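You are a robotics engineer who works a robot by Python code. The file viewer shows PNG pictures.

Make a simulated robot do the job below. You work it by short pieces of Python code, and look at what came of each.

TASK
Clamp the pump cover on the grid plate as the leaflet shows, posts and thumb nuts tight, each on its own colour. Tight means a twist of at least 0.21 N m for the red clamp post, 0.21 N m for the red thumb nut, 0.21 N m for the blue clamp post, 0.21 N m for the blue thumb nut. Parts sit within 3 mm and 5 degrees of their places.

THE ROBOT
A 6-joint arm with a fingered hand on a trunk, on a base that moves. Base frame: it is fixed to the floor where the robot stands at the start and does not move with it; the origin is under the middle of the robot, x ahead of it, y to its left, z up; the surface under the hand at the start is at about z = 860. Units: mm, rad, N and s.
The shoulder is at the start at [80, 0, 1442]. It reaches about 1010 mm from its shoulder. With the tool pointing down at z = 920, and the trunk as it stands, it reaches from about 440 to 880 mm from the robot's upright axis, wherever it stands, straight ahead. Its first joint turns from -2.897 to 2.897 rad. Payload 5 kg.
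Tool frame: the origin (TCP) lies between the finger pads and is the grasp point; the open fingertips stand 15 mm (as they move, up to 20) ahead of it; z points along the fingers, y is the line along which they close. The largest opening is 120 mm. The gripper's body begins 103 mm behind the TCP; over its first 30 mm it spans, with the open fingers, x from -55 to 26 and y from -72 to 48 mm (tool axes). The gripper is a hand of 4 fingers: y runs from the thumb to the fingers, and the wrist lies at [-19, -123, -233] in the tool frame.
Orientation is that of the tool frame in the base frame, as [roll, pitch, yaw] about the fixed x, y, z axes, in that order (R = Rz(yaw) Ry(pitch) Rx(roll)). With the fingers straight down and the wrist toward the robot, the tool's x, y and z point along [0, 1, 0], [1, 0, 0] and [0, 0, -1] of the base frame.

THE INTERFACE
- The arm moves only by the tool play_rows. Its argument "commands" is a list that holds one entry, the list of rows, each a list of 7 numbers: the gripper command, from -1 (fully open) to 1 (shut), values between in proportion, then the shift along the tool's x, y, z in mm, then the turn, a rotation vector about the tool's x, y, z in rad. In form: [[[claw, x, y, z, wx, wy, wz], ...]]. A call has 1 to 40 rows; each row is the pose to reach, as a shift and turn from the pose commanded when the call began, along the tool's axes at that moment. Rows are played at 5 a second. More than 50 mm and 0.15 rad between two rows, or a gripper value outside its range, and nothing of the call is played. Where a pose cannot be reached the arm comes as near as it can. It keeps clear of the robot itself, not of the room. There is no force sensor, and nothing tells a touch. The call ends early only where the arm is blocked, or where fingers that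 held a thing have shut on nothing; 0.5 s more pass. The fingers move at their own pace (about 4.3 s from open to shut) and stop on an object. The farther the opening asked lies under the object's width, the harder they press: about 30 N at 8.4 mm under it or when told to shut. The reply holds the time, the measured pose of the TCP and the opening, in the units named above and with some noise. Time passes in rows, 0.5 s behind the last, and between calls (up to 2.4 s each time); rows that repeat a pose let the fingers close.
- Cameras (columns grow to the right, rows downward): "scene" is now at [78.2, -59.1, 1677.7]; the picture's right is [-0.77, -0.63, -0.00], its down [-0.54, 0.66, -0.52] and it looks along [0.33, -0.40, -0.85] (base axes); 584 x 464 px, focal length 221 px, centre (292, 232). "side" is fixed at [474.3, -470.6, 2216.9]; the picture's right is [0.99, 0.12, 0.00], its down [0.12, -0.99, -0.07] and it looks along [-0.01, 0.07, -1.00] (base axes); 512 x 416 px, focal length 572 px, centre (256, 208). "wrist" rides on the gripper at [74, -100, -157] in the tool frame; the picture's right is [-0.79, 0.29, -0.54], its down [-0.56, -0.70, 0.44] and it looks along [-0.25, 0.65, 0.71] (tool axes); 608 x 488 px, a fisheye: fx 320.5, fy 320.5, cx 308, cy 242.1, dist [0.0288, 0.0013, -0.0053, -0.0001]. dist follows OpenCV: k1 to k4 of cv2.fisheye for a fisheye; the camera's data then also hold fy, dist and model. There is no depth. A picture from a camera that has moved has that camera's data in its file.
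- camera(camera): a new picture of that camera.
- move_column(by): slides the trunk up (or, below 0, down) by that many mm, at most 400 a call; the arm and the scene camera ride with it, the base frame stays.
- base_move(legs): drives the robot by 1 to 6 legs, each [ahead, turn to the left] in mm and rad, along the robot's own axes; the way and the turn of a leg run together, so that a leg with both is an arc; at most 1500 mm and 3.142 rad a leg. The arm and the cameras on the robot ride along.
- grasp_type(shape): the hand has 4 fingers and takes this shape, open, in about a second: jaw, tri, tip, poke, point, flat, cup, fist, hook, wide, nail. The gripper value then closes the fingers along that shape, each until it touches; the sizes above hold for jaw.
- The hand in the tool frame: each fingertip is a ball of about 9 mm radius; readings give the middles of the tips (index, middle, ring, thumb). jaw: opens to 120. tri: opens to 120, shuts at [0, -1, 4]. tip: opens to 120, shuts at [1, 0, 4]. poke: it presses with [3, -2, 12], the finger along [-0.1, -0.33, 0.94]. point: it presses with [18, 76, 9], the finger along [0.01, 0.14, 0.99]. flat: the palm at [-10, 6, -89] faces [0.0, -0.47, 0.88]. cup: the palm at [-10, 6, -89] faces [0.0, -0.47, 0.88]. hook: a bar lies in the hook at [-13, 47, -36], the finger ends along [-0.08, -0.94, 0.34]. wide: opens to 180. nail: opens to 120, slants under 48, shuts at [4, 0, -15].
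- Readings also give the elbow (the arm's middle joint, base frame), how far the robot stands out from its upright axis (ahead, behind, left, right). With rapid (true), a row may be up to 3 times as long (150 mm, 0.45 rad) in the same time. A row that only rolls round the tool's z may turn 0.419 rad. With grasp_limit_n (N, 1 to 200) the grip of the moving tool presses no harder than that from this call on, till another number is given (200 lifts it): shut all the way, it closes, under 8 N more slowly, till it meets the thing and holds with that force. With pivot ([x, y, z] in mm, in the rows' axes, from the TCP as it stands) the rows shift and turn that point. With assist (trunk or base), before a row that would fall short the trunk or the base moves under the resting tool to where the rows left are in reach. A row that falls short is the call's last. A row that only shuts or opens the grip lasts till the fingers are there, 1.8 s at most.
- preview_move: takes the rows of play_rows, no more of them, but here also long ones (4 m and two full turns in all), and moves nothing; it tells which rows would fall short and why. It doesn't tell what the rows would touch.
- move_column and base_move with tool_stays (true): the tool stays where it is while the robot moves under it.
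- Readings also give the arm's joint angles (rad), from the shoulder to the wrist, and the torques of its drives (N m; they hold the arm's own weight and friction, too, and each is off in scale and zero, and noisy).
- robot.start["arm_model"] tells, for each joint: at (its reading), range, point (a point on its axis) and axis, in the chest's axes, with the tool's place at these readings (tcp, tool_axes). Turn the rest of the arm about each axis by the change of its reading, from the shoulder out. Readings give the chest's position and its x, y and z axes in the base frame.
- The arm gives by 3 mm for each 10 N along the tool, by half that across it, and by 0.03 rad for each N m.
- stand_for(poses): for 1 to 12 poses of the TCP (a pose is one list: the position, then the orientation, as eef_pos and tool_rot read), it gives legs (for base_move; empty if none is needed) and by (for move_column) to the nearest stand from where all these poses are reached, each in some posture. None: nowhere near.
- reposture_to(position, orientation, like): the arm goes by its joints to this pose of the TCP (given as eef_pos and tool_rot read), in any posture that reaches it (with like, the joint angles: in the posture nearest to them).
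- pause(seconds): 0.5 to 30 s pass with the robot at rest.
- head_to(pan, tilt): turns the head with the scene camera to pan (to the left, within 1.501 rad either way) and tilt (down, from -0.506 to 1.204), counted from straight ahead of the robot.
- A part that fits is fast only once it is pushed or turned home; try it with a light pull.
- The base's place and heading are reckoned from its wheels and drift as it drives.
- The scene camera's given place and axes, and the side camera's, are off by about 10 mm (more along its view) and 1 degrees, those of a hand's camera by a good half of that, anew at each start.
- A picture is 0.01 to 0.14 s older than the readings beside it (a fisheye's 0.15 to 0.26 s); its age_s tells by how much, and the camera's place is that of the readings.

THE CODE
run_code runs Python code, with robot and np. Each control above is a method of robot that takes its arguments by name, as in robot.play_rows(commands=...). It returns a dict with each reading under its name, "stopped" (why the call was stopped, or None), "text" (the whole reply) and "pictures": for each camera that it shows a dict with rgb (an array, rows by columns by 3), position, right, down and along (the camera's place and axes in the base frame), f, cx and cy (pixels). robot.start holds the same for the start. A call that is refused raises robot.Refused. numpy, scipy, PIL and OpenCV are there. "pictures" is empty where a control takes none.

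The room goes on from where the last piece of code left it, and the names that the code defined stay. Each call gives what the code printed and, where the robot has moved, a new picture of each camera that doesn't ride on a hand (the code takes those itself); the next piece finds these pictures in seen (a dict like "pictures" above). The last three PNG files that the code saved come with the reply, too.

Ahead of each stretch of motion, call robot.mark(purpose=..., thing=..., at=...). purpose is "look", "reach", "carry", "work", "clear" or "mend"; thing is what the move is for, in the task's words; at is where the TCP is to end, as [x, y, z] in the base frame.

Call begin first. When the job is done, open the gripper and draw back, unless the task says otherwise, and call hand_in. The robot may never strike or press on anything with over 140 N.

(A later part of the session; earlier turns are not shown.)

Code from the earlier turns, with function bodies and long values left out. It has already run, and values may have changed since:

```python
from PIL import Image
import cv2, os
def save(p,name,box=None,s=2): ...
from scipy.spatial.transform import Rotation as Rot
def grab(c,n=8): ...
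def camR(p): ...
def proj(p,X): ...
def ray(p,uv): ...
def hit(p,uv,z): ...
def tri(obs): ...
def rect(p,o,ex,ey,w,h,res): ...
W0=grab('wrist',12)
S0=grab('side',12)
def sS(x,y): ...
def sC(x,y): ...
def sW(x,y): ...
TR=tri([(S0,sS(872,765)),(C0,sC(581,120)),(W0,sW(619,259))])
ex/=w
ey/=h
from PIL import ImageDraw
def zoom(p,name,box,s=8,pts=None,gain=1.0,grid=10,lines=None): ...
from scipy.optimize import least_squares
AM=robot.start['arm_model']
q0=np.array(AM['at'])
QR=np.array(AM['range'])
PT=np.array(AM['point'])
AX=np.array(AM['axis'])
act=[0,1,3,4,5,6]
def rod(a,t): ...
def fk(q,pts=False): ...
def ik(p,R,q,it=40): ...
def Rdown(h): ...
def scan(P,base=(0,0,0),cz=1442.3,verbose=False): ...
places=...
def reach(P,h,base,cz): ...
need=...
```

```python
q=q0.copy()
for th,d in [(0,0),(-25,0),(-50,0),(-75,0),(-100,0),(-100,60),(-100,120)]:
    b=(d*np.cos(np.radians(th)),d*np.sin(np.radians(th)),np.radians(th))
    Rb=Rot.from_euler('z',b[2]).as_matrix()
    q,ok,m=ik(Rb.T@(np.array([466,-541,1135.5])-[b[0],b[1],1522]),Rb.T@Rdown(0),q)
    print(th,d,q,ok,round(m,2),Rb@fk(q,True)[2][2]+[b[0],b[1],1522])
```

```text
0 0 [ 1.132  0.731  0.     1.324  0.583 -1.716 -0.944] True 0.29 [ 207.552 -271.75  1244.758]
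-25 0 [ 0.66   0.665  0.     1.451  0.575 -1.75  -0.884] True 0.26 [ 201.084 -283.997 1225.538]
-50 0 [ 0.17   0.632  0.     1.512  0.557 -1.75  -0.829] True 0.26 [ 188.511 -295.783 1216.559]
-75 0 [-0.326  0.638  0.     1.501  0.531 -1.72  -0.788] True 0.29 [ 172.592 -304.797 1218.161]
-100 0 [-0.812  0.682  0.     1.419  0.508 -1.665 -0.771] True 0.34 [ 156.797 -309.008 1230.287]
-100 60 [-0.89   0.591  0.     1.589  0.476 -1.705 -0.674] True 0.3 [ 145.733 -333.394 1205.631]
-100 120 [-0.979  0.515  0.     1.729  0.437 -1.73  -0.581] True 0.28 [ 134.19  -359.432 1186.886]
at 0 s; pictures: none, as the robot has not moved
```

```python
robot.mark(purpose='reach',thing='red clamp post',at=[466,-541,1135])
r=robot.move_column(by=80,tool_stays=True);print(r['text'])
if not r['stopped']:
    r=robot.base_move(legs=[[0,-1.62],[120,-0.2]],tool_stays=True);print(r['text'])
    r=robot.head_to(pan=1.1,tilt=1.0);print(r['text'])
```

```text
t: 1.7
eef_pos: [465.4, -541.2, 1133.9]
tool_rot: [-3.141, 0.0, 1.571]
finger_gap: 119.7
shape: jaw
fingertips: [[8.3, 67.5, 3.6], [-14.3, 69.2, 4.6], [-36.4, 69.3, 0.2], [-0.3, -69.8, 2.3]]
joint angles: [1.133, 0.731, 0.0, 1.325, 0.583, -1.717, -0.942]
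joint torques: [0.57, 28.47, 0.77, 10.13, 1.14, 0.51, 0.23]
elbow: [205.4, -274.4, 1243.2]
trunk travel left (down, up): [-801.0, 39.0]
robot x, y, heading: [1.3, 0.8, 0.003]
stands out: [558.0, 296.0, 338.0, 615.0]
chest position: [-0.1, -0.6, 1520.2]
chest axes: [[1.0, 0.0, 0.0], [0.0, 1.0, 0.0002], [0.0, -0.0002, 1.0]]
head pan, tilt: [-0.885, 1.025]
t: 18.3
eef_pos: [457.7, -551.0, 1132.9]
tool_rot: [-3.14, -0.001, 1.554]
finger_gap: 119.7
shape: jaw
fingertips: [[8.3, 67.5, 3.6], [-14.3, 69.2, 4.6], [-36.4, 69.3, 0.2], [-0.3, -69.8, 2.3]]
joint angles: [-1.094, 0.534, 0.0, 1.7, 0.431, -1.717, -0.579]
joint torques: [1.18, 24.5, 0.7, 9.97, 0.73, 1.11, 0.25]
elbow: [125.0, -363.1, 1192.4]
trunk travel left (down, up): [-799.0, 41.0]
robot x, y, heading: [-23.4, -118.1, -1.872]
stands out: [379.0, 296.0, 681.0, 338.0]
chest position: [-23.9, -119.8, 1520.9]
chest axes: [[-0.2937, -0.9559, 0.0001], [0.9559, -0.2937, -0.0002], [0.0002, 0.0, 1.0]]
head pan, tilt: [-0.885, 1.025]
t: 20.6
eef_pos: [457.9, -550.9, 1133.0]
tool_rot: [-3.14, -0.001, 1.554]
finger_gap: 119.7
shape: jaw
fingertips: [[8.3, 67.5, 3.6], [-14.3, 69.2, 4.6], [-36.4, 69.3, 0.2], [-0.3, -69.8, 2.3]]
joint angles: [-1.094, 0.534, 0.0, 1.698, 0.431, -1.717, -0.579]
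joint torques: [1.01, 23.89, 0.73, 10.14, 0.75, 1.14, 0.2]
elbow: [125.0, -363.1, 1192.4]
trunk travel left (down, up): [-799.0, 41.0]
robot x, y, heading: [-23.4, -118.1, -1.87]
stands out: [380.0, 296.0, 681.0, 338.0]
chest position: [-24.0, -119.9, 1520.9]
chest axes: [[-0.2932, -0.9561, 0.0], [0.9561, -0.2932, -0.0002], [0.0002, -0.0001, 1.0]]
head pan, tilt: [1.101, 0.998]
at 21 s; pictures: scene, side
```

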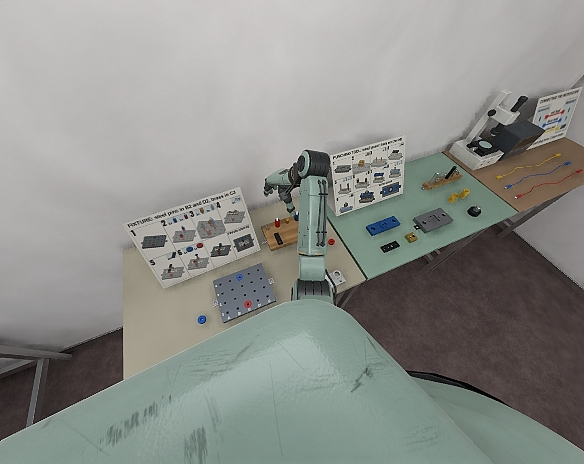

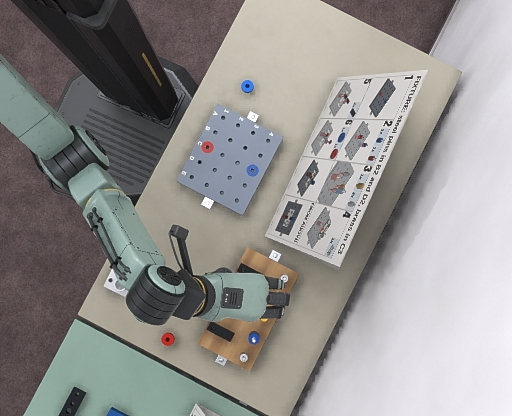

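```python
LOG=[]
def pose(r): return np.array(r['eef_pos'],float),Rot.from_euler('xyz',r['tool_rot']).as_matrix()
def upd(r):
    global LAST
    LAST=r; LOG.append({k:v for k,v in r.items() if k!='pictures'}); return r
r=upd(robot.grasp_type(shape='tri'));print(r['text'])
print(r['eef_pos'],r['tool_rot'])
WP={}
def wp(name,n=6):
    p=grab('wrist',n); p['tcp'],p['R']=pose(LAST); p['tips']=np.array(LAST['fingertips']); p['r']=LOG[-1]; WP[name]=p; return p
W1=wp('w1',8);S1=grab('side',10);C1=grab('scene',10)
print(W1['R'].T@(W1['position']-W1['tcp']),W1['R'].T@camR(W1))
p0,R0=pose(robot.start)
print(R0.T@(W0['position']-p0),R0.T@camR(W0))
print({k:v for k,v in S1.items() if k!='rgb'})
save(W1,'a.png',s=2)
zoom(C1,'b.png',(185,200,365,335),7)
```

```text
t: 21.5
eef_pos: [457.9, -550.9, 1133.0]
tool_rot: [-3.14, -0.001, 1.554]
finger_gap: 118.6
shape: tri
fingertips: [[11.2, 68.1, 3.3], [-10.7, 68.6, 4.6], [-32.4, -8.9, -59.8], [-0.3, -69.8, 2.3]]
joint angles: [-1.094, 0.534, 0.0, 1.7, 0.431, -1.716, -0.579]
joint torques: [1.12, 23.79, 1.03, 9.45, 0.76, 0.99, 0.22]
elbow: [125.0, -363.1, 1192.4]
trunk travel left (down, up): [-799.0, 41.0]
robot x, y, heading: [-23.4, -118.1, -1.87]
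stands out: [380.0, 296.0, 681.0, 338.0]
chest position: [-24.0, -119.9, 1520.9]
chest axes: [[-0.2931, -0.9561, 0.0], [0.9561, -0.2931, -0.0002], [0.0001, -0.0001, 1.0]]
head pan, tilt: [1.101, 0.998]
[457.9, -550.9, 1133.0] [-3.14, -0.001, 1.554]
[  74.59  -100.319 -159.666] [[-0.788 -0.561 -0.254]
 [ 0.286 -0.699  0.655]
 [-0.545  0.443  0.712]]
[  72.22   -99.178 -156.641] [[-0.789 -0.561 -0.252]
 [ 0.289 -0.7    0.653]
 [-0.542  0.442  0.714]]
{'position': array([ 474.3, -470.6, 2216.9]), 'right': array([0.993, 0.121, 0.   ]), 'down': array([ 0.12 , -0.991, -0.066]), 'along': array([-0.008,  0.066, -0.998]), 'f': 571.5, 'cx': 256.0, 'cy': 208.0, 'age_s': 0.075, 'sd': array([0., 0., 0.])}
at 22 s; pictures: scene, side, a.png, b.png
```

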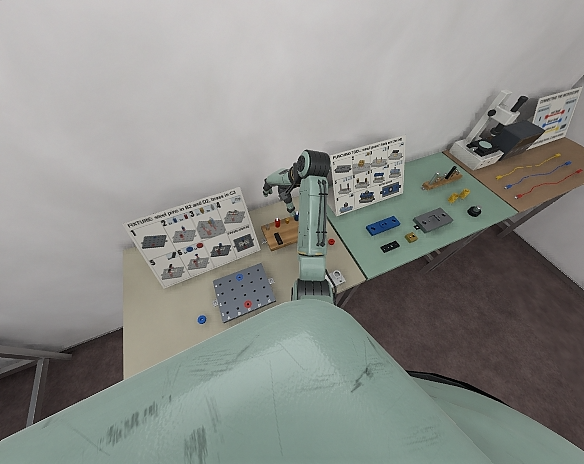

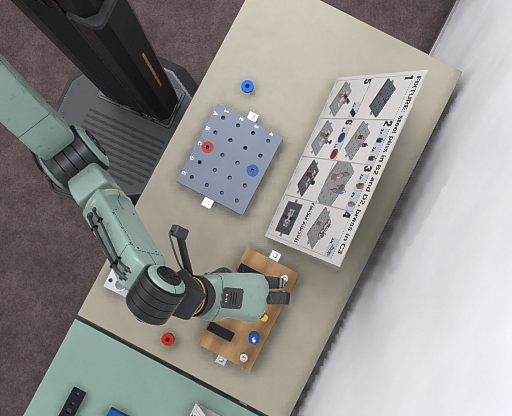

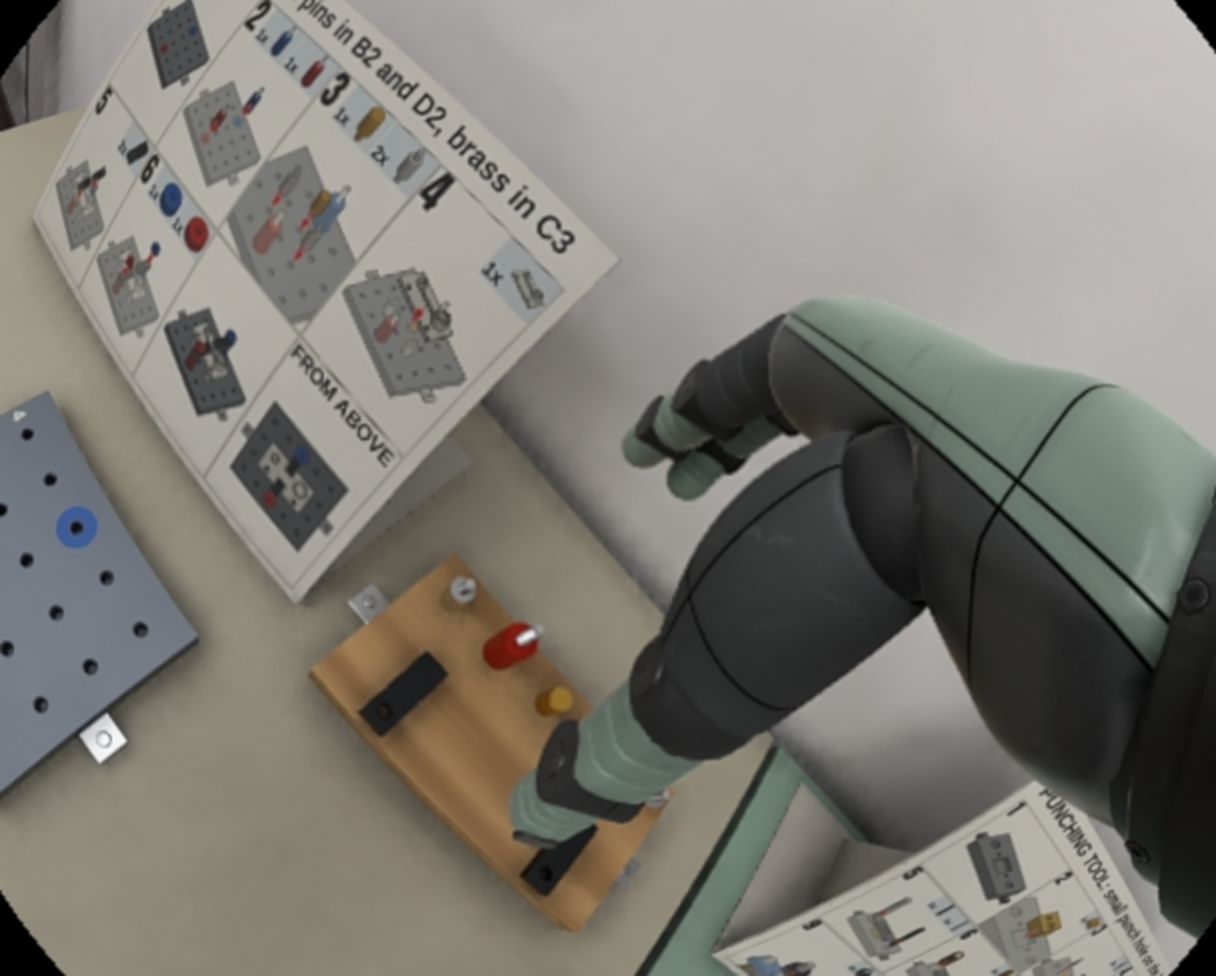

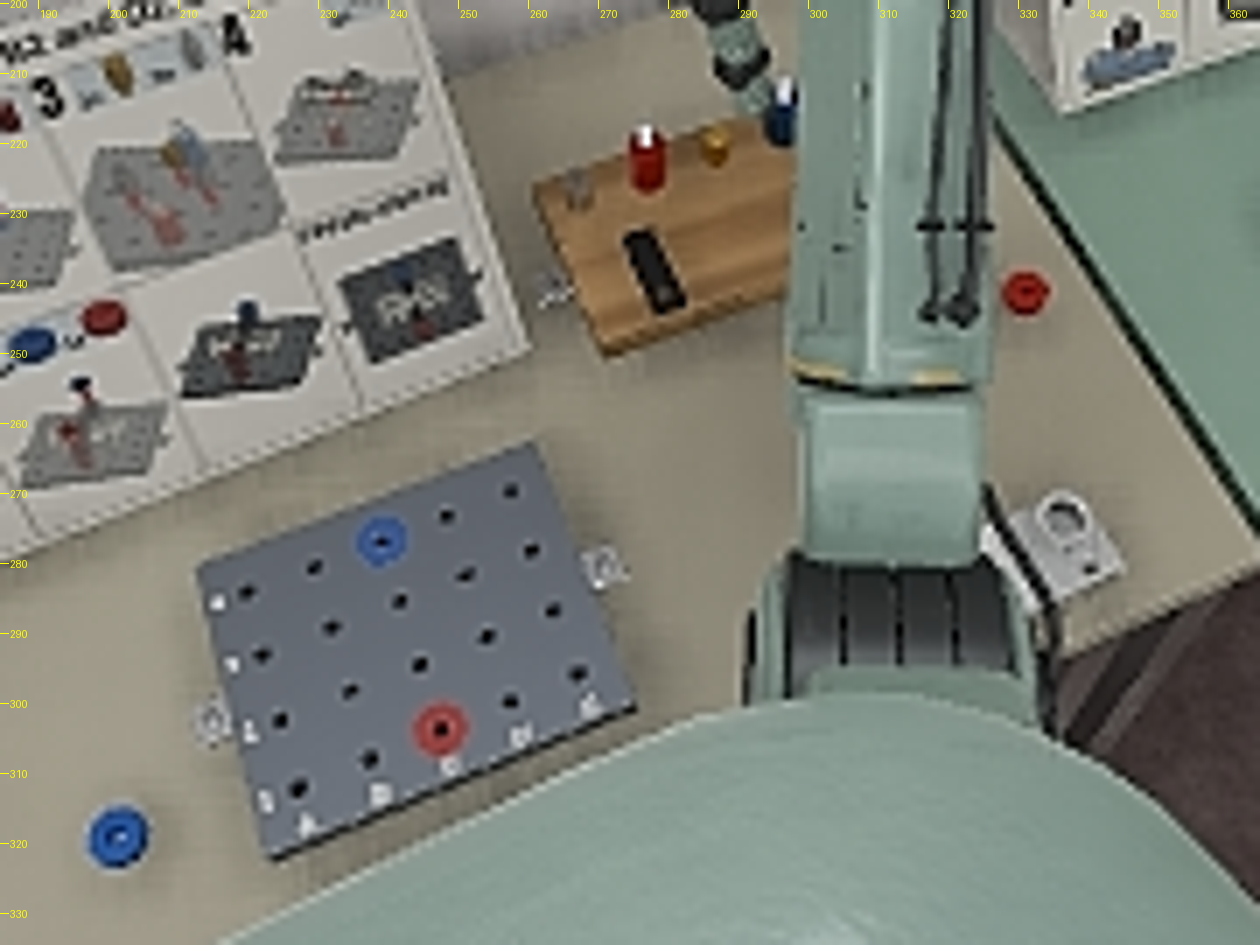

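```python
g0=cv2.cvtColor(W0['rgb'].astype(np.uint8),cv2.COLOR_RGB2GRAY);g1=cv2.cvtColor(W1['rgb'].astype(np.uint8),cv2.COLOR_RGB2GRAY)
mask=np.zeros_like(g0);mask[20:470,5:300]=255;mask[340:440,245:]=0;mask[:70,:60]=0;mask[420:,:50]=0
f0=cv2.goodFeaturesToTrack(g0,200,0.02,6,mask=mask)
f1,st,er=cv2.calcOpticalFlowPyrLK(g0,g1,f0,None,winSize=(13,13),maxLevel=1)
f0=f0[:,0];f1=f1[:,0]
nl=np.cross(ex,ey);d=ray(W0,f0);t=((TR[0]-W0['position'])@nl)/(d@nl);Xl=W0['position']+d*t[:,None]
Xt=hit(W0,f0,860)
onl=(Xl[:,2]>850)&((Xl-TR[0])@ex<5)&(t>0)
X=np.where(onl[:,None],Xl,Xt)
def res(x):
    q=dict(W0);q['position']=W0['position']+x[:3];M=Rot.from_rotvec(x[3:]).as_matrix()@camR(W0);q['right'],q['down'],q['along']=M.T
    return (proj(q,X)-f1).ravel()
s=least_squares(res,np.zeros(6),loss='soft_l1',f_scale=.1);print(s.x[:3],s.x[3:]*1000,np.std(s.fun))
print(W0['position'],W1['position'],Rot.from_matrix(camR(W1)@camR(W0).T).as_rotvec()*1000)
```

```text
[-0.06  -0.    -0.209] [-0.262 -0.98  -1.141] 0.13944418268833525
[ 366.9 -468.9 1292.2] [ 359.1 -474.8 1292.9] [ -1.254  -2.432 -18.133]
at 22 s; pictures: none, as the robot has not moved
```

```python
def gridpts(c,ang,pitch=40):
    a=np.radians(ang);v=np.array([np.cos(a),np.sin(a),0]);u=np.array([np.sin(a),-np.cos(a),0])
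    return {L+str(j+1):np.array(c)+u*(i-2)*pitch+v*(j-1.5)*pitch for i,L in enumerate('ABCDE') for j in range(4)}
def blob(p,uv,rad):
    g=p['rgb'].max(2); uv=np.array(uv,float)
    for it in range(4):
        x0,y0=int(round(uv[0])),int(round(uv[1]));n=int(rad+3)
        if x0-n<0 or y0-n<0 or x0+n>=g.shape[1] or y0+n>=g.shape[0]: return None
        yy,xx=np.mgrid[y0-n:y0+n+1,x0-n:x0+n+1];w=g[y0-n:y0+n+1,x0-n:x0+n+1];rr=np.hypot(xx-uv[0],yy-uv[1])
        bg=np.median(w[(rr>rad)&(rr<rad+2)]);m=np.clip((bg-w)/bg-0.08,0,0.3)*(rr<=rad)
        if m.sum()<=0: return None
        uv=np.array([(m*xx).sum(),(m*yy).sum()])/m.sum()
    return uv
hw={'A4':sW(27,433),'B4':sW(50,479),'C4':sW(76,527),'D4':sW(107,577),'E4':sW(141,629),'C3':sW(26,560),'D3':sW(56,612),'E3':sW(90,666),'E2':sW(41,705)}
hw={k:blob(W1,v,6) for k,v in hw.items()}
def fitplate(p,obs,x0=(380,-275,860,-21),pitch=40):
    f=lambda x:np.concatenate([proj(p,gridpts(x[:3],x[3],pitch)[k])-v for k,v in obs.items()])
    s=least_squares(f,x0,loss='soft_l1',f_scale=.3);return s.x,np.std(s.fun)
print('W1',fitplate(W1,hw));print('W0',fitplate(W0,{k:blob(W0,v,6) for k,v in hw.items()}))
G=gridpts((385.4,-269.7,855),-20.4,40.7)
hs={k:blob(S1,proj(S1,X),3.5) for k,X in G.items()};print('S1',fitplate(S1,hs))
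hc={'A1':(227,312),'E1':(267,296),'A4':(220,284),'E4':(257.5,269.7)}
x,_=fitplate(C1,hc);hc={k:blob(C1,proj(C1,X),2.5) for k,X in gridpts(x[:3],x[3]).items()};print('C1',fitplate(C1,hc))
for z in (855,860,870): print(z,hit(W1,(249.3,326),z),hit(C1,(276.8,225),z))
print(tri([(W1,(249.3,326)),(C1,(276.8,225))]),tri([(W1,(269,314.5)),(C1,(276.8,214))]))
def fkr(r):
    p,R=fk(np.array(r['joint angles']));A=np.array(r['chest axes']).T;return A@p+r['chest position'],A@R
print(fkr(LAST)[0],Rot.from_matrix(fkr(LAST)[1]).as_euler('xyz'),fkr(robot.start)[0])
```

```text
W1 (array([ 393.133, -281.496,  873.827,  -20.069]), np.float64(0.07141968838790712))
W0 (array([ 396.829, -274.775,  873.32 ,  -19.059]), np.float64(0.0644966995959397))
S1 (array([ 387.092, -272.707,  876.376,  -20.424]), np.float64(0.0927935285924911))
C1 (array([ 364.683, -258.726,  888.218,  -20.816]), np.float64(0.14865813399842068))
855 [ 549.191 -597.635  855.   ] [ 524.537 -580.436  855.   ]
860 [ 547.021 -596.232  860.   ] [ 521.765 -578.342  860.   ]
870 [ 542.68  -593.427  870.   ] [ 516.22  -574.154  870.   ]
(array([ 613.879, -643.529,  699.253]), [array([0.39, 1.72]), array([-0.62, -0.09])]) (array([ 572.513, -618.009,  867.51 ]), [array([0.33, 3.17]), array([-0.93, -0.27])])
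[ 456.867 -551.4   1135.906] [3.14  0.001 1.553] [ 466.11  -540.836 1134.781]
at 22 s; pictures: none, as the robot has not moved
```

```python
CMD={'p':np.array([457.4,-550.5,1135.3]),'R':Rdown(-1.0),'c':-1.0}
def claw(op): return float(np.clip(1-op/60,-1,1))
def heading(R): return np.degrees(np.arctan2(R[1,1],R[0,1]))
def mkrows(P):
    rows=[]
    for p,R,c in P:
        rows.append([float(c)]+[float(v) for v in CMD['R'].T@(np.asarray(p)-CMD['p'])]+[float(v) for v in Rot.from_matrix(CMD['R'].T@R).as_rotvec()])
    return rows
def report(r):
    p,R=pose(r);pf,Rf=fkr(r)
    print('t',r['t'],'stop',r['stopped'],'cmd',CMD['p'].round(1),'h %.1f'%heading(CMD['R']),'| eef-cmd',(p-CMD['p']).round(1),(Rot.from_matrix(R@CMD['R'].T).as_rotvec()*1000).round(0),'| fk-cmd',(pf-CMD['p']).round(1),(Rot.from_matrix(Rf@CMD['R'].T).as_rotvec()*1000).round(0))
    print('   gap',r['finger_gap'],'tips',r['fingertips'],'tq',r['joint torques'],'q',r['joint angles'],'cz',r['chest position'][2])
def play(P,quiet=False,**kw):
    for i in range(0,len(P),40):
        Q=P[i:i+40]
        r=upd(robot.play_rows(commands=[mkrows(Q)],**kw))
        CMD['p'],CMD['R'],CMD['c']=np.array(Q[-1][0],float),Q[-1][1],Q[-1][2]
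        LOG[-1]['cmd']=dict(CMD)
        if r['stopped']:
            print('STOPPED',r['text']);report(r);raise RuntimeError('stopped')
    if not quiet: report(r)
    return r
def cur(): return (CMD['p'].copy(),CMD['R'].copy(),CMD['c'])
def seg(a,b,v=40,w=0.13,ease=True,n=None):
    d=np.linalg.norm(np.asarray(b[0])-a[0]);rv=Rot.from_matrix(b[1]@a[1].T).as_rotvec()
    if n is None: n=max(1,int(np.ceil(max(d/v,np.linalg.norm(rv)/w)*(1.3 if ease else 1))))
    out=[]
    for i in range(1,n+1):
        s=i/n
        if ease: s=0.4*s+0.6*(3*s*s-2*s**3)
        out.append((a[0]+(np.asarray(b[0])-a[0])*s,Rot.from_rotvec(rv*s).as_matrix()@a[1],b[2]))
    return out
def preview(P):
    r=robot.preview_move(commands=[mkrows(P)]);print(r['text']);return r
robot.mark(purpose='reach',thing='red clamp post',at=[540,-591,900])
play(seg(cur(),(np.array([535,-589,1000.]),Rdown(-25),claw(60)),v=30))
W2=wp('w2');S2=grab('side',8)
save(W2,'a.png',s=2)
print(CMD['R'].T@(W2['position']-CMD['p']))
```

```text
t 23.6 stop None cmd [ 535. -589. 1000.] h -25.0 | eef-cmd [-0.2 -2.   0.2] [5. 2. 2.] | fk-cmd [-2.1 -2.5  1.3] [2. 3. 0.]
   gap 59.1 tips [[10.8, 39.0, 4.8], [-11.0, 39.1, 5.2], [-33.2, -7.3, -65.0], [0.5, -39.8, 3.2]] tq [1.16, 25.3, 0.6, 11.14, 0.37, 1.38, 0.17] q [-1.204, 0.552, 0.0, 1.25, 0.148, -1.176, -0.241] cz 1520.9
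[  70.851  -99.351 -158.7  ]
at 24 s; pictures: scene, side, a.png
```

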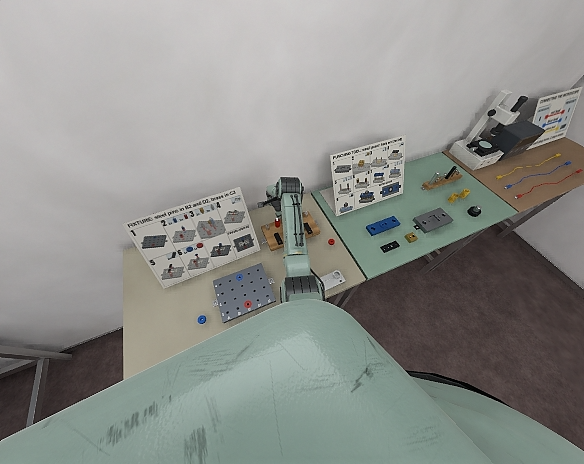

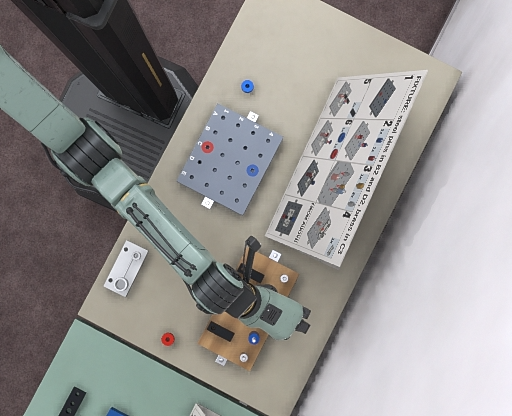

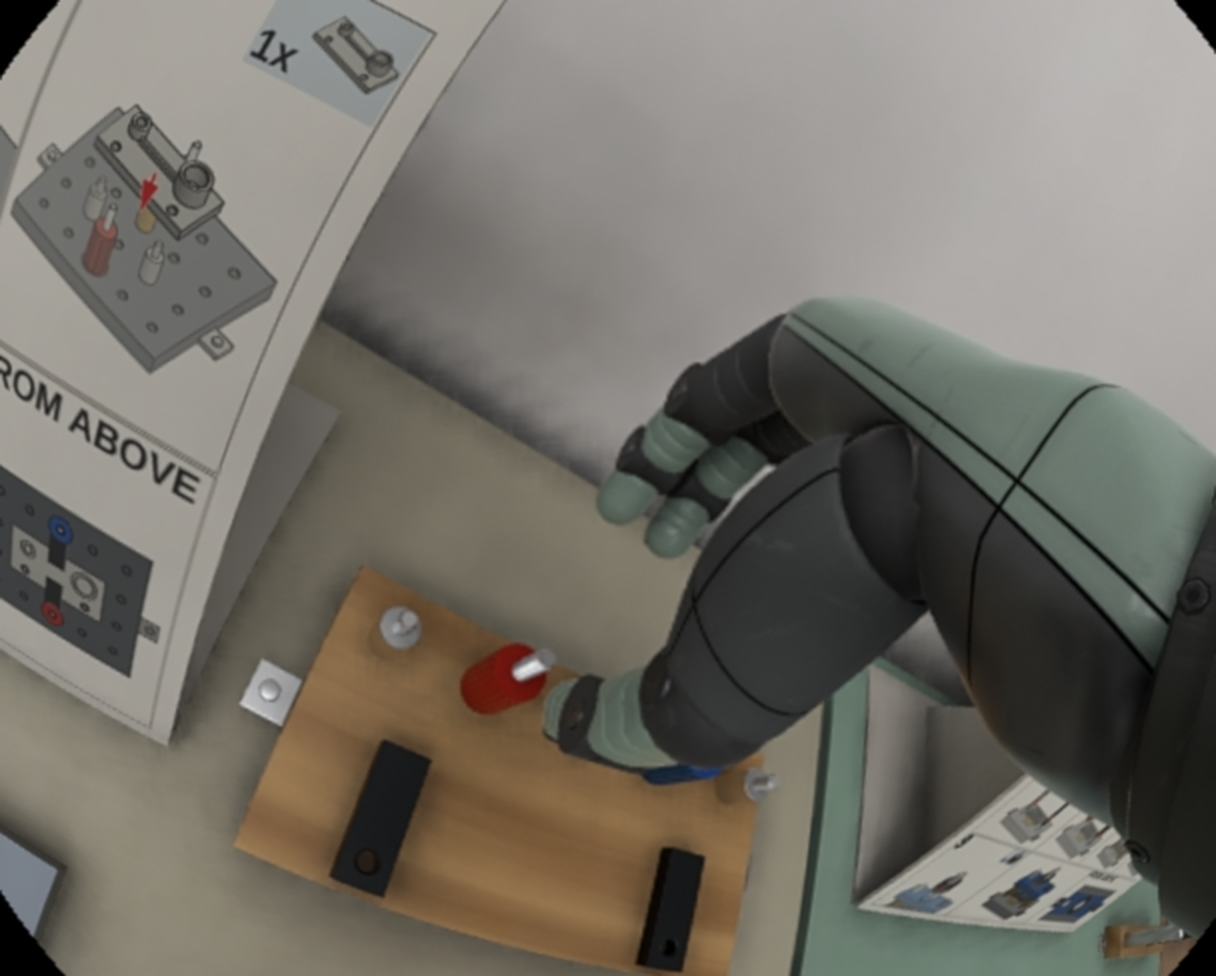

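```python
CAMP=np.array([74,-100,-157.]);CAMR=camR({'right':[-0.7885,0.2875,-0.5435],'down':[-0.561,-0.6995,0.4425],'along':[-0.253,0.654,0.713]})
def toolcam(p,cp=None,cR=None):
    q=dict(p);q['position']=CAMP if cp is None else cp;q['right'],q['down'],q['along']=(CAMR if cR is None else cR).T;return q
def sphere(p,c,r):
    d=np.asarray(c)-p['position'];L=np.linalg.norm(d);d=d/L;a=np.cross(d,[0,0,1.]);a/=np.linalg.norm(a);b=np.cross(d,a);t=np.linspace(0,2*np.pi,40)
    return proj(p,c+r*L/np.sqrt(L*L-r*r)*(np.outer(np.cos(t),a)+np.outer(np.sin(t),b)))
T=toolcam(W2)
zoom(W2,'a.png',(175,215,365,385),7,gain=1.4,lines=[sphere(T,c,9) for c in W2['tips']])
zoom(W2,'b.png',(0,0,220,350),4,gain=1.4)
zoom(S2,'c.png',(95,230,305,380),7)
```

```text
at 24 s; pictures: a.png, b.png, c.png
```

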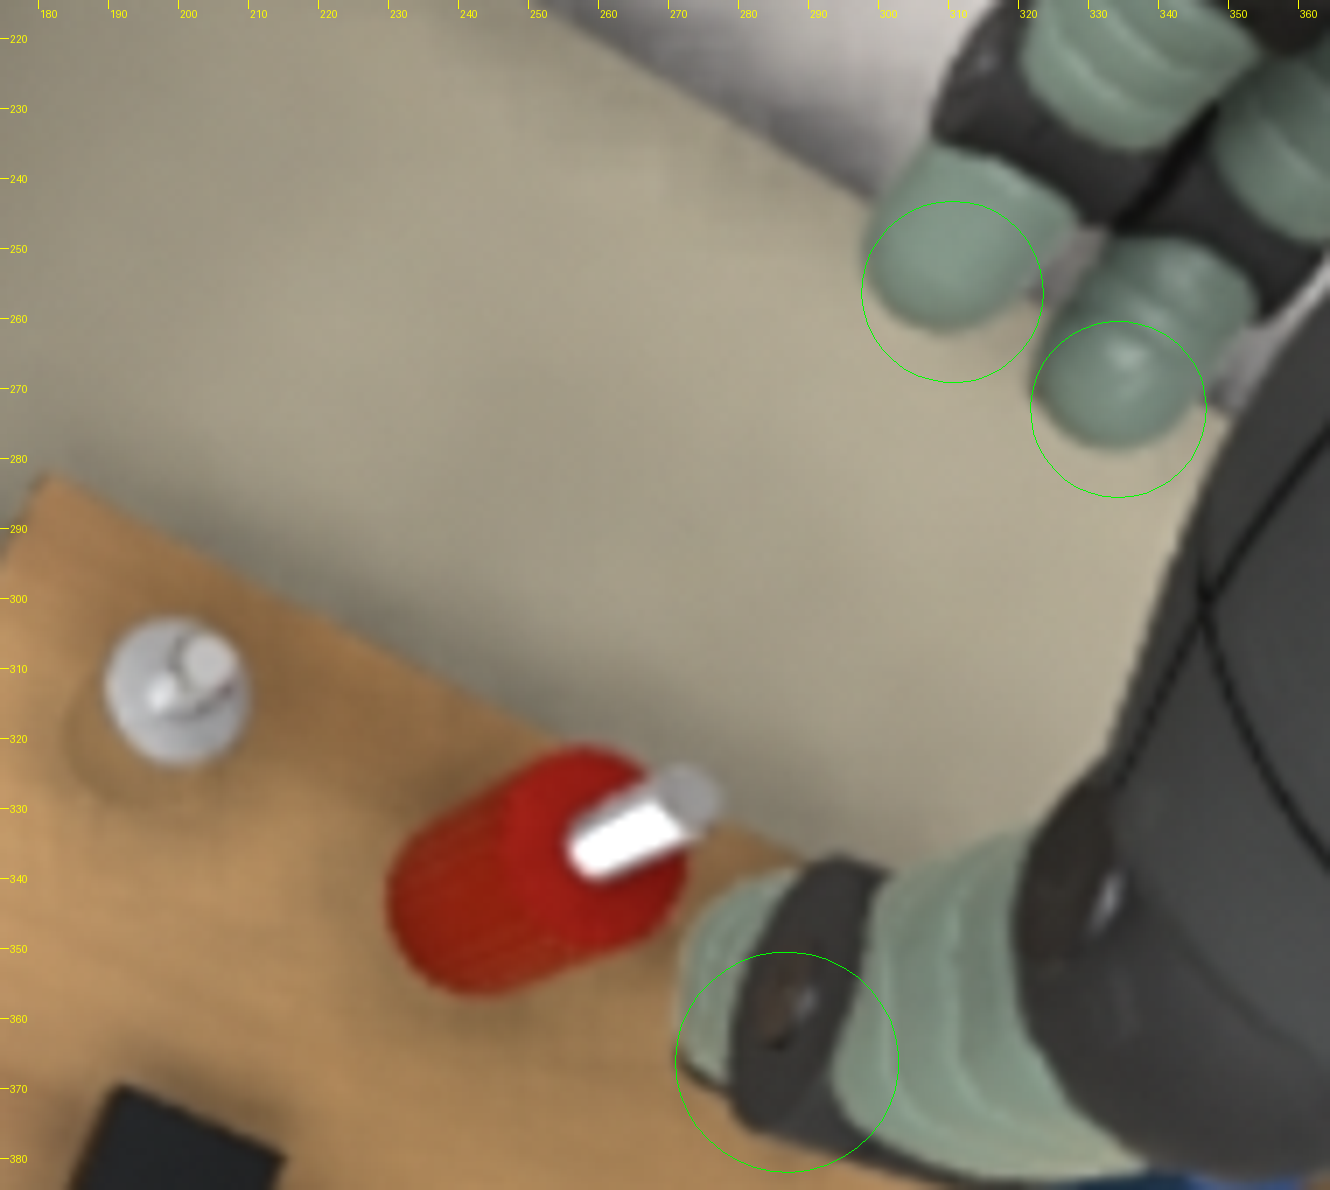

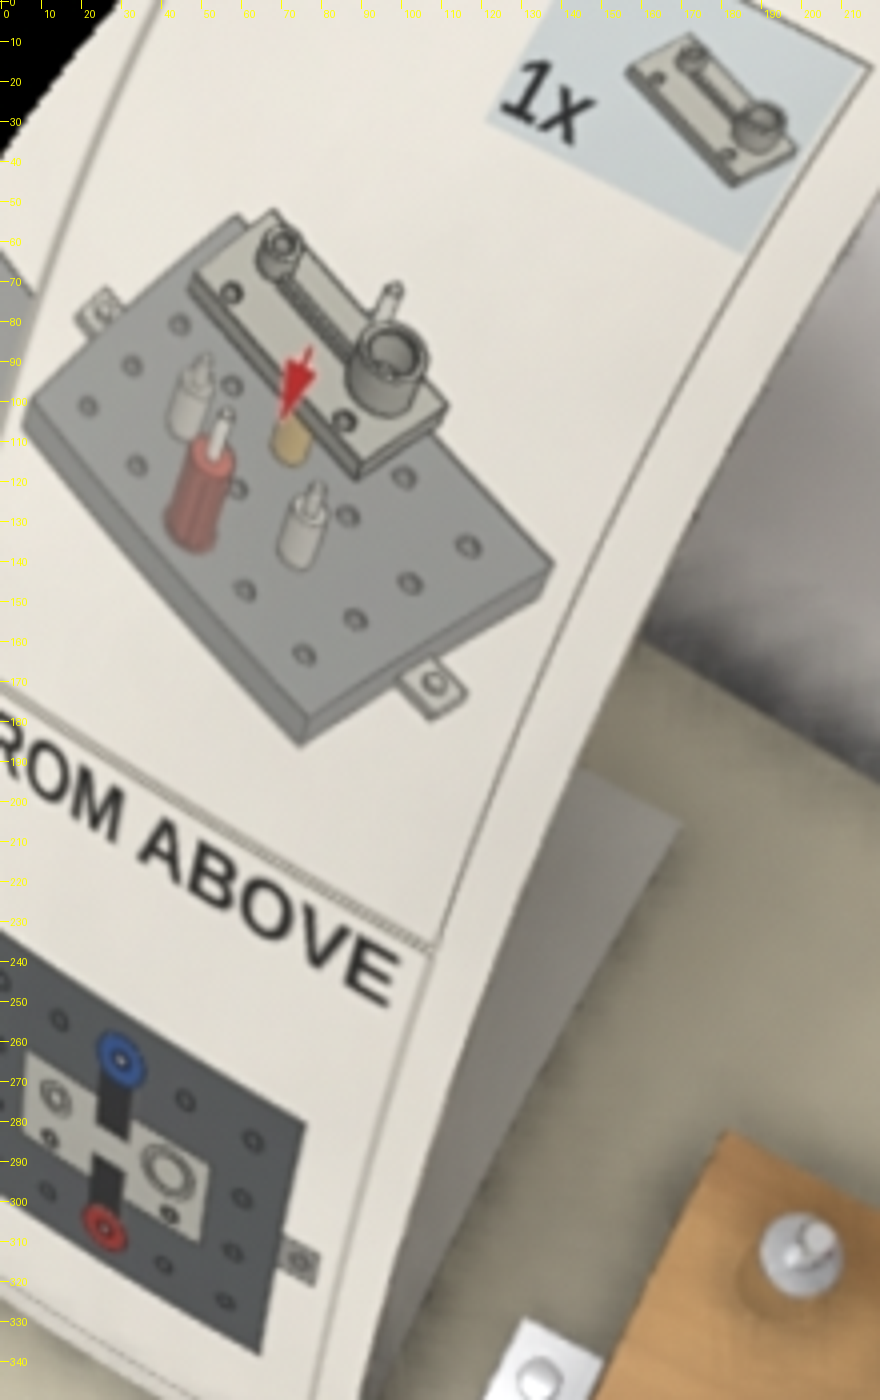

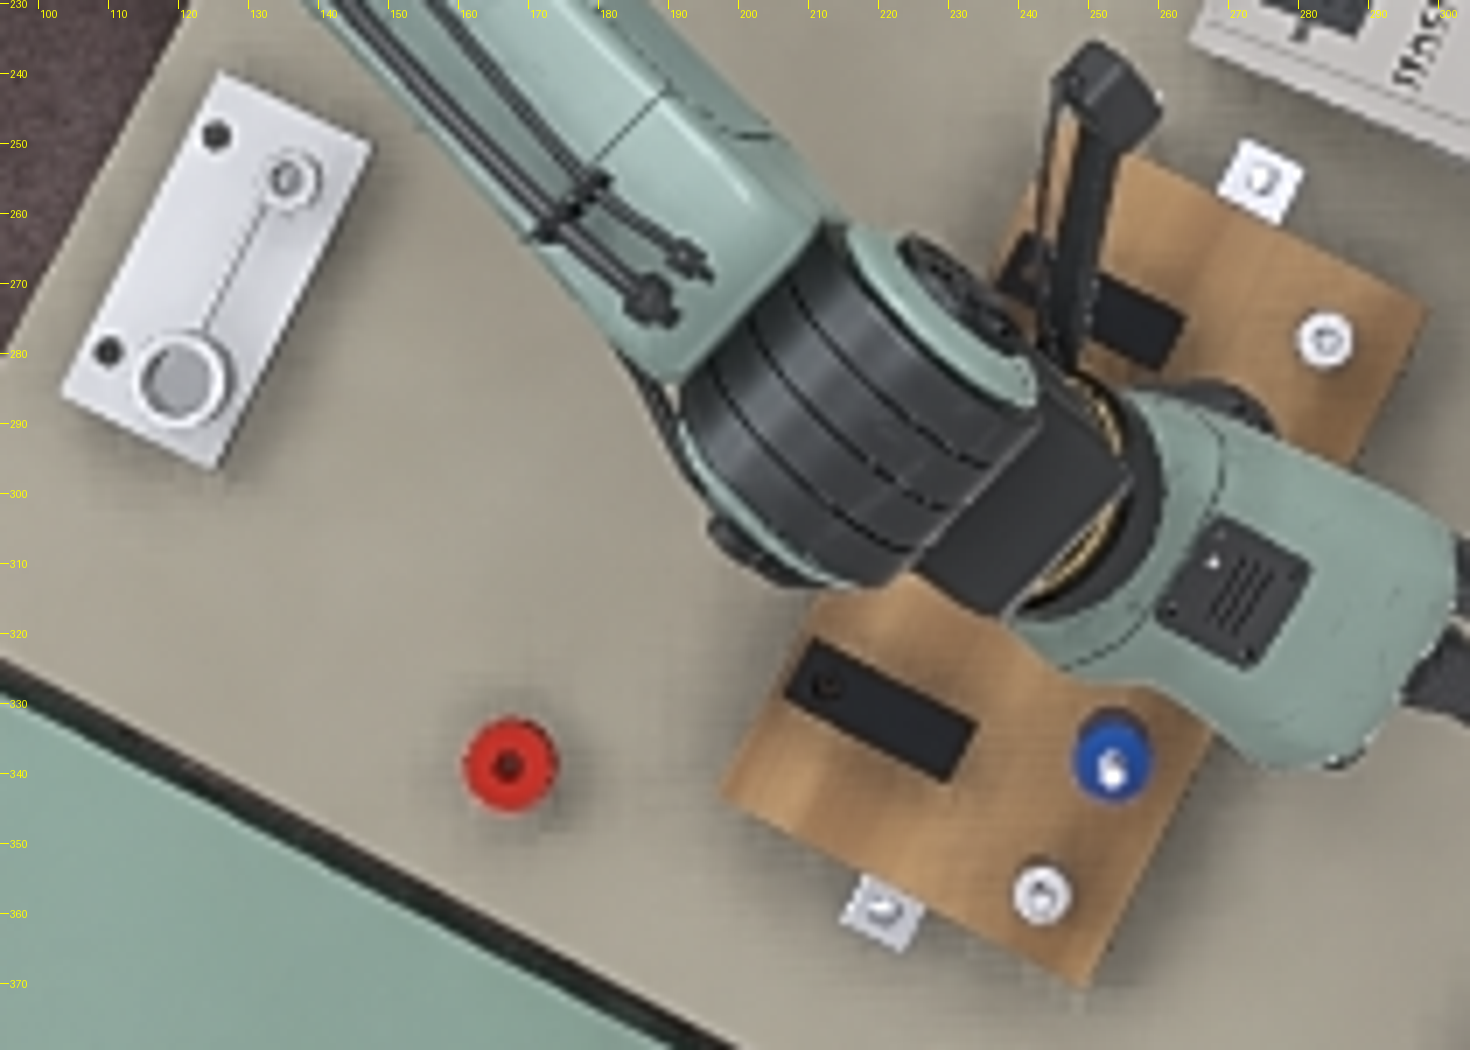

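```python
from scipy.ndimage import map_coordinates
EZ=np.array([0,0,1.])
def uvax(ang):
    a=np.radians(ang);return np.array([np.sin(a),-np.cos(a),0]),np.array([np.cos(a),np.sin(a),0])
def c_line(a,b,n=12,m=0.08):
    t=np.linspace(m,1-m,n)[:,None];d=(b-a)/np.linalg.norm(b-a);return a+(b-a)*t,np.tile(d,(n,1))
def basis(c,cam,ax):
    d=cam-c;d=d-ax*(d@ax);L=np.linalg.norm(d);e1=d/L;return e1,np.cross(ax,e1),L
def c_circ(c,r,cam,a0=-180,a1=180,n=16,ax=EZ):
    e1,e2,L=basis(c,cam,ax);t=np.radians(a0+(np.arange(n)+.5)/n*(a1-a0))[:,None]
    return c+r*(np.cos(t)*e1+np.sin(t)*e2),-np.sin(t)*e1+np.cos(t)*e2
def c_sil(c,r,h,cam,n=8,ax=EZ,m=0.08):
    e1,e2,L=basis(c,cam,ax);ca=min(r/L,0.99);sa=np.sqrt(1-ca*ca)
    return cat([c_line(c+r*(ca*e1+s*sa*e2),c+r*(ca*e1+s*sa*e2)+ax*h,n,m) for s in (1,-1)])
def cat(L): return np.vstack([a for a,b in L]),np.vstack([b for a,b in L])
def c_rect(c,ang,u0,u1,v0,v1,n=12,cam=None,drop=0):
    u,v=uvax(ang);P=[c+u*a+v*b for a,b in [(u0,v0),(u1,v0),(u1,v1),(u0,v1)]];N=[-v,u,v,-u];out=[]
    for i in range(4):
        dz=-drop*EZ*(cam is not None and (cam-P[i])@N[i]>0)
        out.append(c_line(P[i]+dz,P[(i+1)%4]+dz,n))
    return cat(out)
M={'he':np.zeros(6),'wf':np.zeros(1),'sf':np.zeros(1),'side':np.zeros(6),
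 'plate':np.array([393,-281.5,874,-20.5]),'pitch':np.array([40.]),'pdim':np.array([-103,103,-85,85,4.6,14.5]),
 'rack':np.array([470,-620,876,-21.]),'rdim':np.array([125,66.]),
 'rp':np.array([540,-591.]),'bp':np.array([503,-684.]),'br':np.array([521,-637.]),'s1':np.array([558,-544.]),'s2':np.array([485,-731.]),
 'postd':np.array([13,36,4,24.]),'pind':np.array([9,22,3.8,10.]),
 'st1':np.array([470,-540,-21.]),'st2':np.array([420,-680,-21.]),'std':np.array([30,11,8,19,5.]),
 'cov':np.array([185,-570,870,-21.]),'covd':np.array([58,28,4.6,18.]),'bn':np.array([410,-95,872.]),'rn':np.array([297,-720,872.]),'nutd':np.array([15,4.3,12.])}
def hole(k,M_=None):
    m=M_ or M;u,v=uvax(m['plate'][3]);return m['plate'][:3]+m['pitch'][0]*(u*('ABCDE'.index(k[0])-2)+v*(int(k[1])-2.5))
def curves(name,m,cam,pic=None):
    if name=='holes': return cat([c_circ(hole(L+j,m),m['pdim'][4],cam,n=8) for L in 'ABCDE' for j in '1234'])
    if name=='rings': return cat([c_circ(hole(k,m),m['pdim'][5],cam,n=24) for k in ('C1','C4')])
    if name=='plate': return c_rect(m['plate'][:3],m['plate'][3],*m['pdim'][:4],n=20)
    if name=='rack': a,b=m['rdim'];return c_rect(m['rack'][:3],m['rack'][3],-a,a,-b,b,n=24)
    if name in('rp','bp'):
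        c=np.r_[m[name],m['rack'][2]];r,h,r2,h2=m['postd']
        return cat([c_circ(c,r,cam,-80,80,12),c_sil(c,r,h,cam),c_circ(c+h*EZ,r,cam,95,150,4),c_circ(c+h*EZ,r,cam,210,265,4),c_circ(c+h*EZ,r2,cam,-80,80,6),c_sil(c+h*EZ,r2,h2,cam,5),c_circ(c+(h+h2)*EZ,r2,cam,100,260,6)])
    if name in('s1','s2','br'):
        c=np.r_[m[name],m['rack'][2]];r,h,r2,h2=m['pind']
        if name=='br': return cat([c_circ(c,r,cam,-80,80,10),c_sil(c,r,h,cam,5),c_circ(c+h*EZ,r,cam)])
        return c_circ(c+h*EZ,r,cam,-140,140,20)
    if name in('st1','st2'):
        a,b,h,d,rh=m['std'];c=np.r_[m[name][:2],m['rack'][2]+h]
        return c_rect(c,m[name][2],-b,b,-a,a,8,cam,h)
    if name=='cov':
        a,b,rh,d=m['covd'];c=m['cov'][:3];u,v=uvax(m['cov'][3])
        return cat([c_rect(c,m['cov'][3],-a,a,-b,b,12)]+[c_circ(c+s*m['pitch'][0]*u-d*v,rh,cam,n=10) for s in(1,-1)])
    if name in('bn','rn'):
        r,rh,h=m['nutd'];c=m[name]
        return cat([c_circ(c,r,cam,90,270,12),c_circ(c-h*EZ,r,cam,-90,90,12),c_circ(c,rh,cam,n=10)])
    return XC[name](m,cam,pic)
XC={}
def prior_pose(p):
    r=p['r'];p1,R1=pose(r);p2,R2=fkr(r);R3=camR(p)@CAMR.T;p3=p['position']-R3@CAMP
    return (p1+p2+p3)/3,Rot.from_matrix([R1,R2,R3]).mean().as_matrix()
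def toolpose(k,m=None):
    m=m or M;p=WP[k]
    if 'pp' not in p: p['pp']=prior_pose(p)
    d=m.get('T'+k,np.zeros(6));return p['pp'][0]+d[:3],Rot.from_rotvec(d[3:]/1000).as_matrix()@p['pp'][1]
def camof(k,m=None):
    m=m or M
    if k in SP:
        q=dict(SP[k]);d=m['side'];q['position']=S0['position']+d[:3];q['right'],q['down'],q['along']=(Rot.from_rotvec(d[3:]/1000).as_matrix()@SR0).T;q['f']=S0['f']*(1+m['sf'][0]/1000);return q
    q=dict(WP[k]);t,R=toolpose(k,m);d=m['he']
    q['position']=t+R@(CAMP+d[:3]);q['right'],q['down'],q['along']=(R@Rot.from_rotvec(d[3:]/1000).as_matrix()@CAMR).T
    q['f']=q['fy']=320.5*(1+m['wf'][0]/1000);q['T']=(t,R);return q
SR0=camR(S0);SP={'S1':S1,'S2':S2}
def c_tips(m,cam,pic):
    t,R=pic['T'];out=[]
    for c in pic['tips'][:2]:
        c=t+R@c;d=c-cam;d/=np.linalg.norm(d);e1=R@np.array([0,-0.5,0.85]);e1=e1-d*(e1@d);e1/=np.linalg.norm(e1);e2=np.cross(d,e1);a=np.radians(np.linspace(-75,75,14))[:,None]
        out.append((c+m['tipr'][0]*(np.cos(a)*e1+np.sin(a)*e2)+R@m['tipo'],-np.sin(a)*e1+np.cos(a)*e2))
    return cat(out)
XC['tips']=c_tips;M['tipr']=np.array([8.5]);M['tipo']=np.zeros(3)
def handmask(k):
    q=camof(k);im=np.zeros(q['rgb'].shape[:2],np.uint8)
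    if k in SP: return im
    t,R=q['T'];tp=proj(q,t+q['tips']@R.T);I=lambda x:tuple(int(v) for v in x)
    th=tp[3]
    for a,b,r in [(th,th+[25,-3],24),(th+[25,-3],th+[50,-15],30),(th+[50,-15],(375,320),45),(th+[30,5],th+[70,5],26),((370,330),(420,260),55),(tp[0],tp[0]+[20,-30],17),(tp[0]+[20,-30],(350,195),22),(tp[1],tp[1]+[25,-30],17),(tp[1]+[25,-30],(380,210),25),((350,195),(410,180),35),((430,215),(600,290),70),((520,330),(600,400),75)]:
        cv2.line(im,I(a),I(b),255,int(2*r))
    yy,xx=np.mgrid[:im.shape[0],:im.shape[1]];im[np.hypot(xx-308,yy-242)>355]=255
    return im
def findedges(k,name,rng=3,thr=4,mask=None):
    q=camof(k);X,Tn=curves(name,M,q['position'],q);uv=proj(q,X);t=proj(q,X+0.05*Tn)-uv;t/=np.linalg.norm(t,axis=1,keepdims=True)+1e-12;n=np.c_[-t[:,1],t[:,0]]
    s=np.arange(-rng-0.75,rng+0.76,0.25);P=uv[:,None]+n[:,None]*s[None,:,None]
    H,W=q['rgb'].shape[:2]
    V=0
    for o in(-0.6,0,0.6):
        Q=(P+o*t[:,None]).astype(np.float32);V=V+cv2.remap(q['rgb'].astype(np.float32),Q[...,0],Q[...,1],cv2.INTER_CUBIC)/3
    g=np.linalg.norm(V[:,4:]-V[:,:-4],axis=2);ss=s[2:-2]
    pk=(g[:,1:-1]>=g[:,:-2])&(g[:,1:-1]>=g[:,2:]);sc=np.sqrt(g[:,1:-1])*pk*np.exp(-0.5*(ss[1:-1]/rng)**2);j=sc.argmax(1)+1;i=np.arange(len(j))
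    a,b,c=g[i,j-1],g[i,j],g[i,j+1];off=ss[j]+0.25*0.5*(a-c)/np.minimum(a-2*b+c,-1e-6)
    ok=(b>thr)&(sc.max(1)>0)&(uv[:,0]>rng+1)&(uv[:,0]<W-rng-2)&(uv[:,1]>rng+1)&(uv[:,1]<H-rng-2)
    if name!='tips':
        mk=MASK[k] if mask is None else mask
        ok&=mk[np.clip(uv[:,1].round().astype(int),0,H-1),np.clip(uv[:,0].round().astype(int),0,W-1)]==0
    return dict(k=k,name=name,idx=np.where(ok)[0],e=(uv+n*off[:,None])[ok],n=n[ok])
PRI={'he':(np.zeros(6),np.array([4,4,4,8,8,8.])),'wf':(np.zeros(1),np.array([3.])),'sf':(np.zeros(1),np.array([8.])),'side':(np.zeros(6),np.array([15,15,20,20,20,25.])),'pitch':(np.array([40.]),np.array([0.02])),'tipo':(np.zeros(3),np.ones(3)*0.4)}
TS=np.array([.8,.8,.8,2,2,2.])
def solve(obs,free,pts=(),sig=0.5,verbose=True):
    for f in free:
        if f not in M: M[f]=np.zeros(6)
    sizes=[len(M[f]) for f in free];x0=np.concatenate([M[f] for f in free]).astype(float)
    def unpack(x):
        m=dict(M);i=0
        for f,s in zip(free,sizes): m[f]=x[i:i+s].copy();i+=s
        return m
    ks=set(o['k'] for o in obs)|set(p[0] for p in pts)
    def parts(m):
        cams={k:camof(k,m) for k in ks};out=[]
        for o in obs:
            q=cams[o['k']];X=curves(o['name'],m,q['position'],q)[0][o['idx']];out.append(((proj(q,X)-o['e'])*o['n']).sum(1))
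        for k,fn,uv in pts: out.append(proj(cams[k],fn(m,cams[k]))-uv)
        return out
    def fun(x):
        m=unpack(x);r=np.concatenate(parts(m))/sig
        r=np.sign(r)*np.sqrt(np.log1p(r*r)) if not len(pts) else r
        pr=[(m[f]-PRI[f][0])/PRI[f][1] if f in PRI else (m[f]/TS if f[0]=='T' else (m[f]-M[f])/20) for f in free]
        return np.concatenate([r]+pr)
    s=least_squares(fun,x0,method='lm' if False else 'trf',max_nfev=25,x_scale=1.0,ftol=1e-5)
    M.update(unpack(s.x));sd=unpack(np.sqrt(np.diag(np.linalg.inv(s.jac.T@s.jac))))
    if verbose:
        for f in free: print(f,M[f].round(2),'+-',sd[f].round(2))
        rs=parts(M);print([(o['k'],o['name'],len(r),round(float(np.median(np.abs(r))),2)) for o,r in zip(obs,rs) if len(r)])
        if len(pts): print([r.round(1) for r in rs[len(obs):]])
def show(k,names,fn,box,s=5,gain=1.3):
    q=camof(k);im=zoom(q,None,box,s,gain=gain,grid=20 if s<5 else 10);d=ImageDraw.Draw(im)
    for nm in names:
        for u,v in proj(q,curves(nm,M,q['position'],q)[0]):
            x,y=(u-int(box[0])+.5)*s-.5,(v-int(box[1])+.5)*s-.5
            mk=k in MASK and 0<=v<q['rgb'].shape[0] and 0<=u<q['rgb'].shape[1] and MASK[k][int(v),int(u)]
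            d.ellipse([x-1.2,y-1.2,x+1.2,y+1.2],fill=(255,0,255) if mk else (0,255,0))
    im.save(fn)
def rc(i,j): return lambda m,q:m['rack'][:3]+i*m['rdim'][0]*uvax(m['rack'][3])[0]+j*m['rdim'][1]*uvax(m['rack'][3])[1]
def top(n,h): return lambda m,q:np.r_[m[n][:2],m['rack'][2]+h(m)]
def sth(n): return lambda m,q:np.r_[m[n][:2],m['rack'][2]+8]-19*uvax(m['rack'][3])[1]
def tipf(i): return lambda m,q:q['T'][0]+q['T'][1]@q['tips'][i]
pts=[('w1',(lambda m,q,k=k:hole(k,m)),v) for k,v in hw.items()]+[('S1',(lambda m,q,k=k:hole(k,m)),v) for k,v in hs.items()]
pts+=[('w1',rc(-1,1),(227,276)),('w1',rc(-1,-1),(154.5,335)),('w1',rc(1,-1),(289,465)),('w2',rc(-1,1),(181,282)),('w2',rc(-1,-1),(117,422.5)),('w2',rc(1,1),(381.5,379)),('S1',rc(-1,1),(298.7,273)),('S1',rc(-1,-1),(247.3,246.3)),('S1',rc(1,-1),(197.3,343)),('S1',rc(1,1),(249.3,370.5))]
ph=lambda m:m['pind'][1]
pts+=[('w1',top('s1',ph),(231.3,294.6)),('w2',top('s1',ph),(199.8,313.3)),('S2',top('s1',ph),(283.8,278)),('S2',top('s2',ph),(243.3,357.3)),('w2',top('s2',ph),(379,392.5)),('w1',top('br',ph),(280.3,349)),('S1',top('bp',lambda m:30),(253.5,338)),
 ('w1',top('rp',lambda m:m['postd'][1]),(261,319.5)),('w2',top('rp',lambda m:m['postd'][1]),(259.7,335.7)),('w1',top('rp',lambda m:0),(249.3,326)),('w2',top('rp',lambda m:0),(242,344)),
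 ('w1',sth('st1'),(192,355)),('w2',sth('st1'),(183,430.5)),('S2',sth('st2'),(212.5,327.3)),('w1',sth('st2'),(273,436)),('w2',tipf(0),(309.8,249.8)),('w2',tipf(1),(333.7,267))]
solve([],['he','side','plate','rack','rdim','rp','bp','br','s1','s2','st1','st2','postd','pind','Tw1','Tw2'],pts)
```

```text
he [-1.48 -2.69 -0.78  6.68  0.72  6.19] +- [1.19 2.11 2.01 4.71 4.05 6.65]
side [ 0.51 -4.65 -2.01 -4.64 -0.24 -1.88] +- [12.1  11.15  4.46  8.37  9.11  6.89]
plate [ 388.34 -283.43  873.59  -20.55] +- [2.91 1.78 2.97 0.42]
rack [ 473.77 -625.48  881.65  -20.3 ] +- [1.52 1.76 2.72 0.41]
rdim [124.88  67.36] +- [0.78 0.47]
rp [ 529.43 -592.77] +- [1.6  1.61]
bp [ 494.07 -687.26] +- [1.94 2.15]
br [ 511.51 -639.03] +- [1.79 1.87]
s1 [ 546.51 -545.45] +- [1.76 1.57]
s2 [ 476.36 -734.08] +- [1.66 2.37]
st1 [ 469.29 -543.63  -21.  ] +- [ 1.68  1.57 20.  ]
st2 [ 416.84 -684.72  -21.  ] +- [ 1.68  2.04 20.  ]
postd [13.   39.32  4.   24.  ] +- [20.    1.16 20.   20.  ]
pind [ 9.   24.55  3.8  10.  ] +- [20.    1.76 20.   20.  ]
Tw1 [-0.49 -0.34  0.13  0.17  0.65 -2.09] +- [0.71 0.7  0.72 1.88 1.91 1.78]
Tw2 [ 0.58  0.4  -0.13 -0.15 -0.28  1.8 ] +- [0.7  0.7  0.72 1.89 1.96 1.78]
[]
[array([-0.1, -0.2]), array([-0.1, -0. ]), array([-0.,  0.]), array([0. , 0.1]), array([0.1, 0.1]), array([-0.1,  0. ]), array([0.1, 0.1]), array([0.1, 0. ]), array([ 0. , -0.1]), array([ 0.1, -0.2]), array([ 0.1, -0. ]), array([-0., -0.]), array([ 0. , -0.1]), array([0.1, 0.1]), array([0.1, 0. ]), array([ 0. , -0.2]), array([ 0. , -0.2]), array([-0. ,  0.1]), array([0.2, 0.1]), array([0.1, 0.1]), array([0.1, 0.1]), array([-0. ,  0.1]), array([-0.1, -0. ]), array([-0., -0.]), array([-0.1,  0.1]), array([0. , 0.1]), array([ 0.1, -0.1]), array([-0. , -0.1]), array([-0.1,  0. ]), array([-0.2, -0.1]), array([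 1.2, -0.9]), array([-0.4,  0.9]), array([0. , 0.5]), array([-0.4,  0.1]), array([ 0.1, -0.9]), array([-0.3, -0. ]), array([-0.5,  0.2]), array([-0. ,  0.2]), array([ 0. , -0.3]), array([ 0. , -0.3]), array([0.2, 0.2]), array([-0. , -0.2]), array([-0. ,  0.2]), array([-0.1,  0. ]), array([ 0., -0.]), array([ 0., -0.]), array([-0.1, -0. ]), array([ 0. , -0.1]), array([-0.2,  0.2]), array([ 0.1, -0.1]), array([0. , 0.3]), array([-0.1, -0.2]), array([0.4, 0.1]), array([-0.1,  0.2]), array([0.2, 0.3]), array([-0.1, -0.2])]
at 24 s; pictures: none, as the robot has not moved
```

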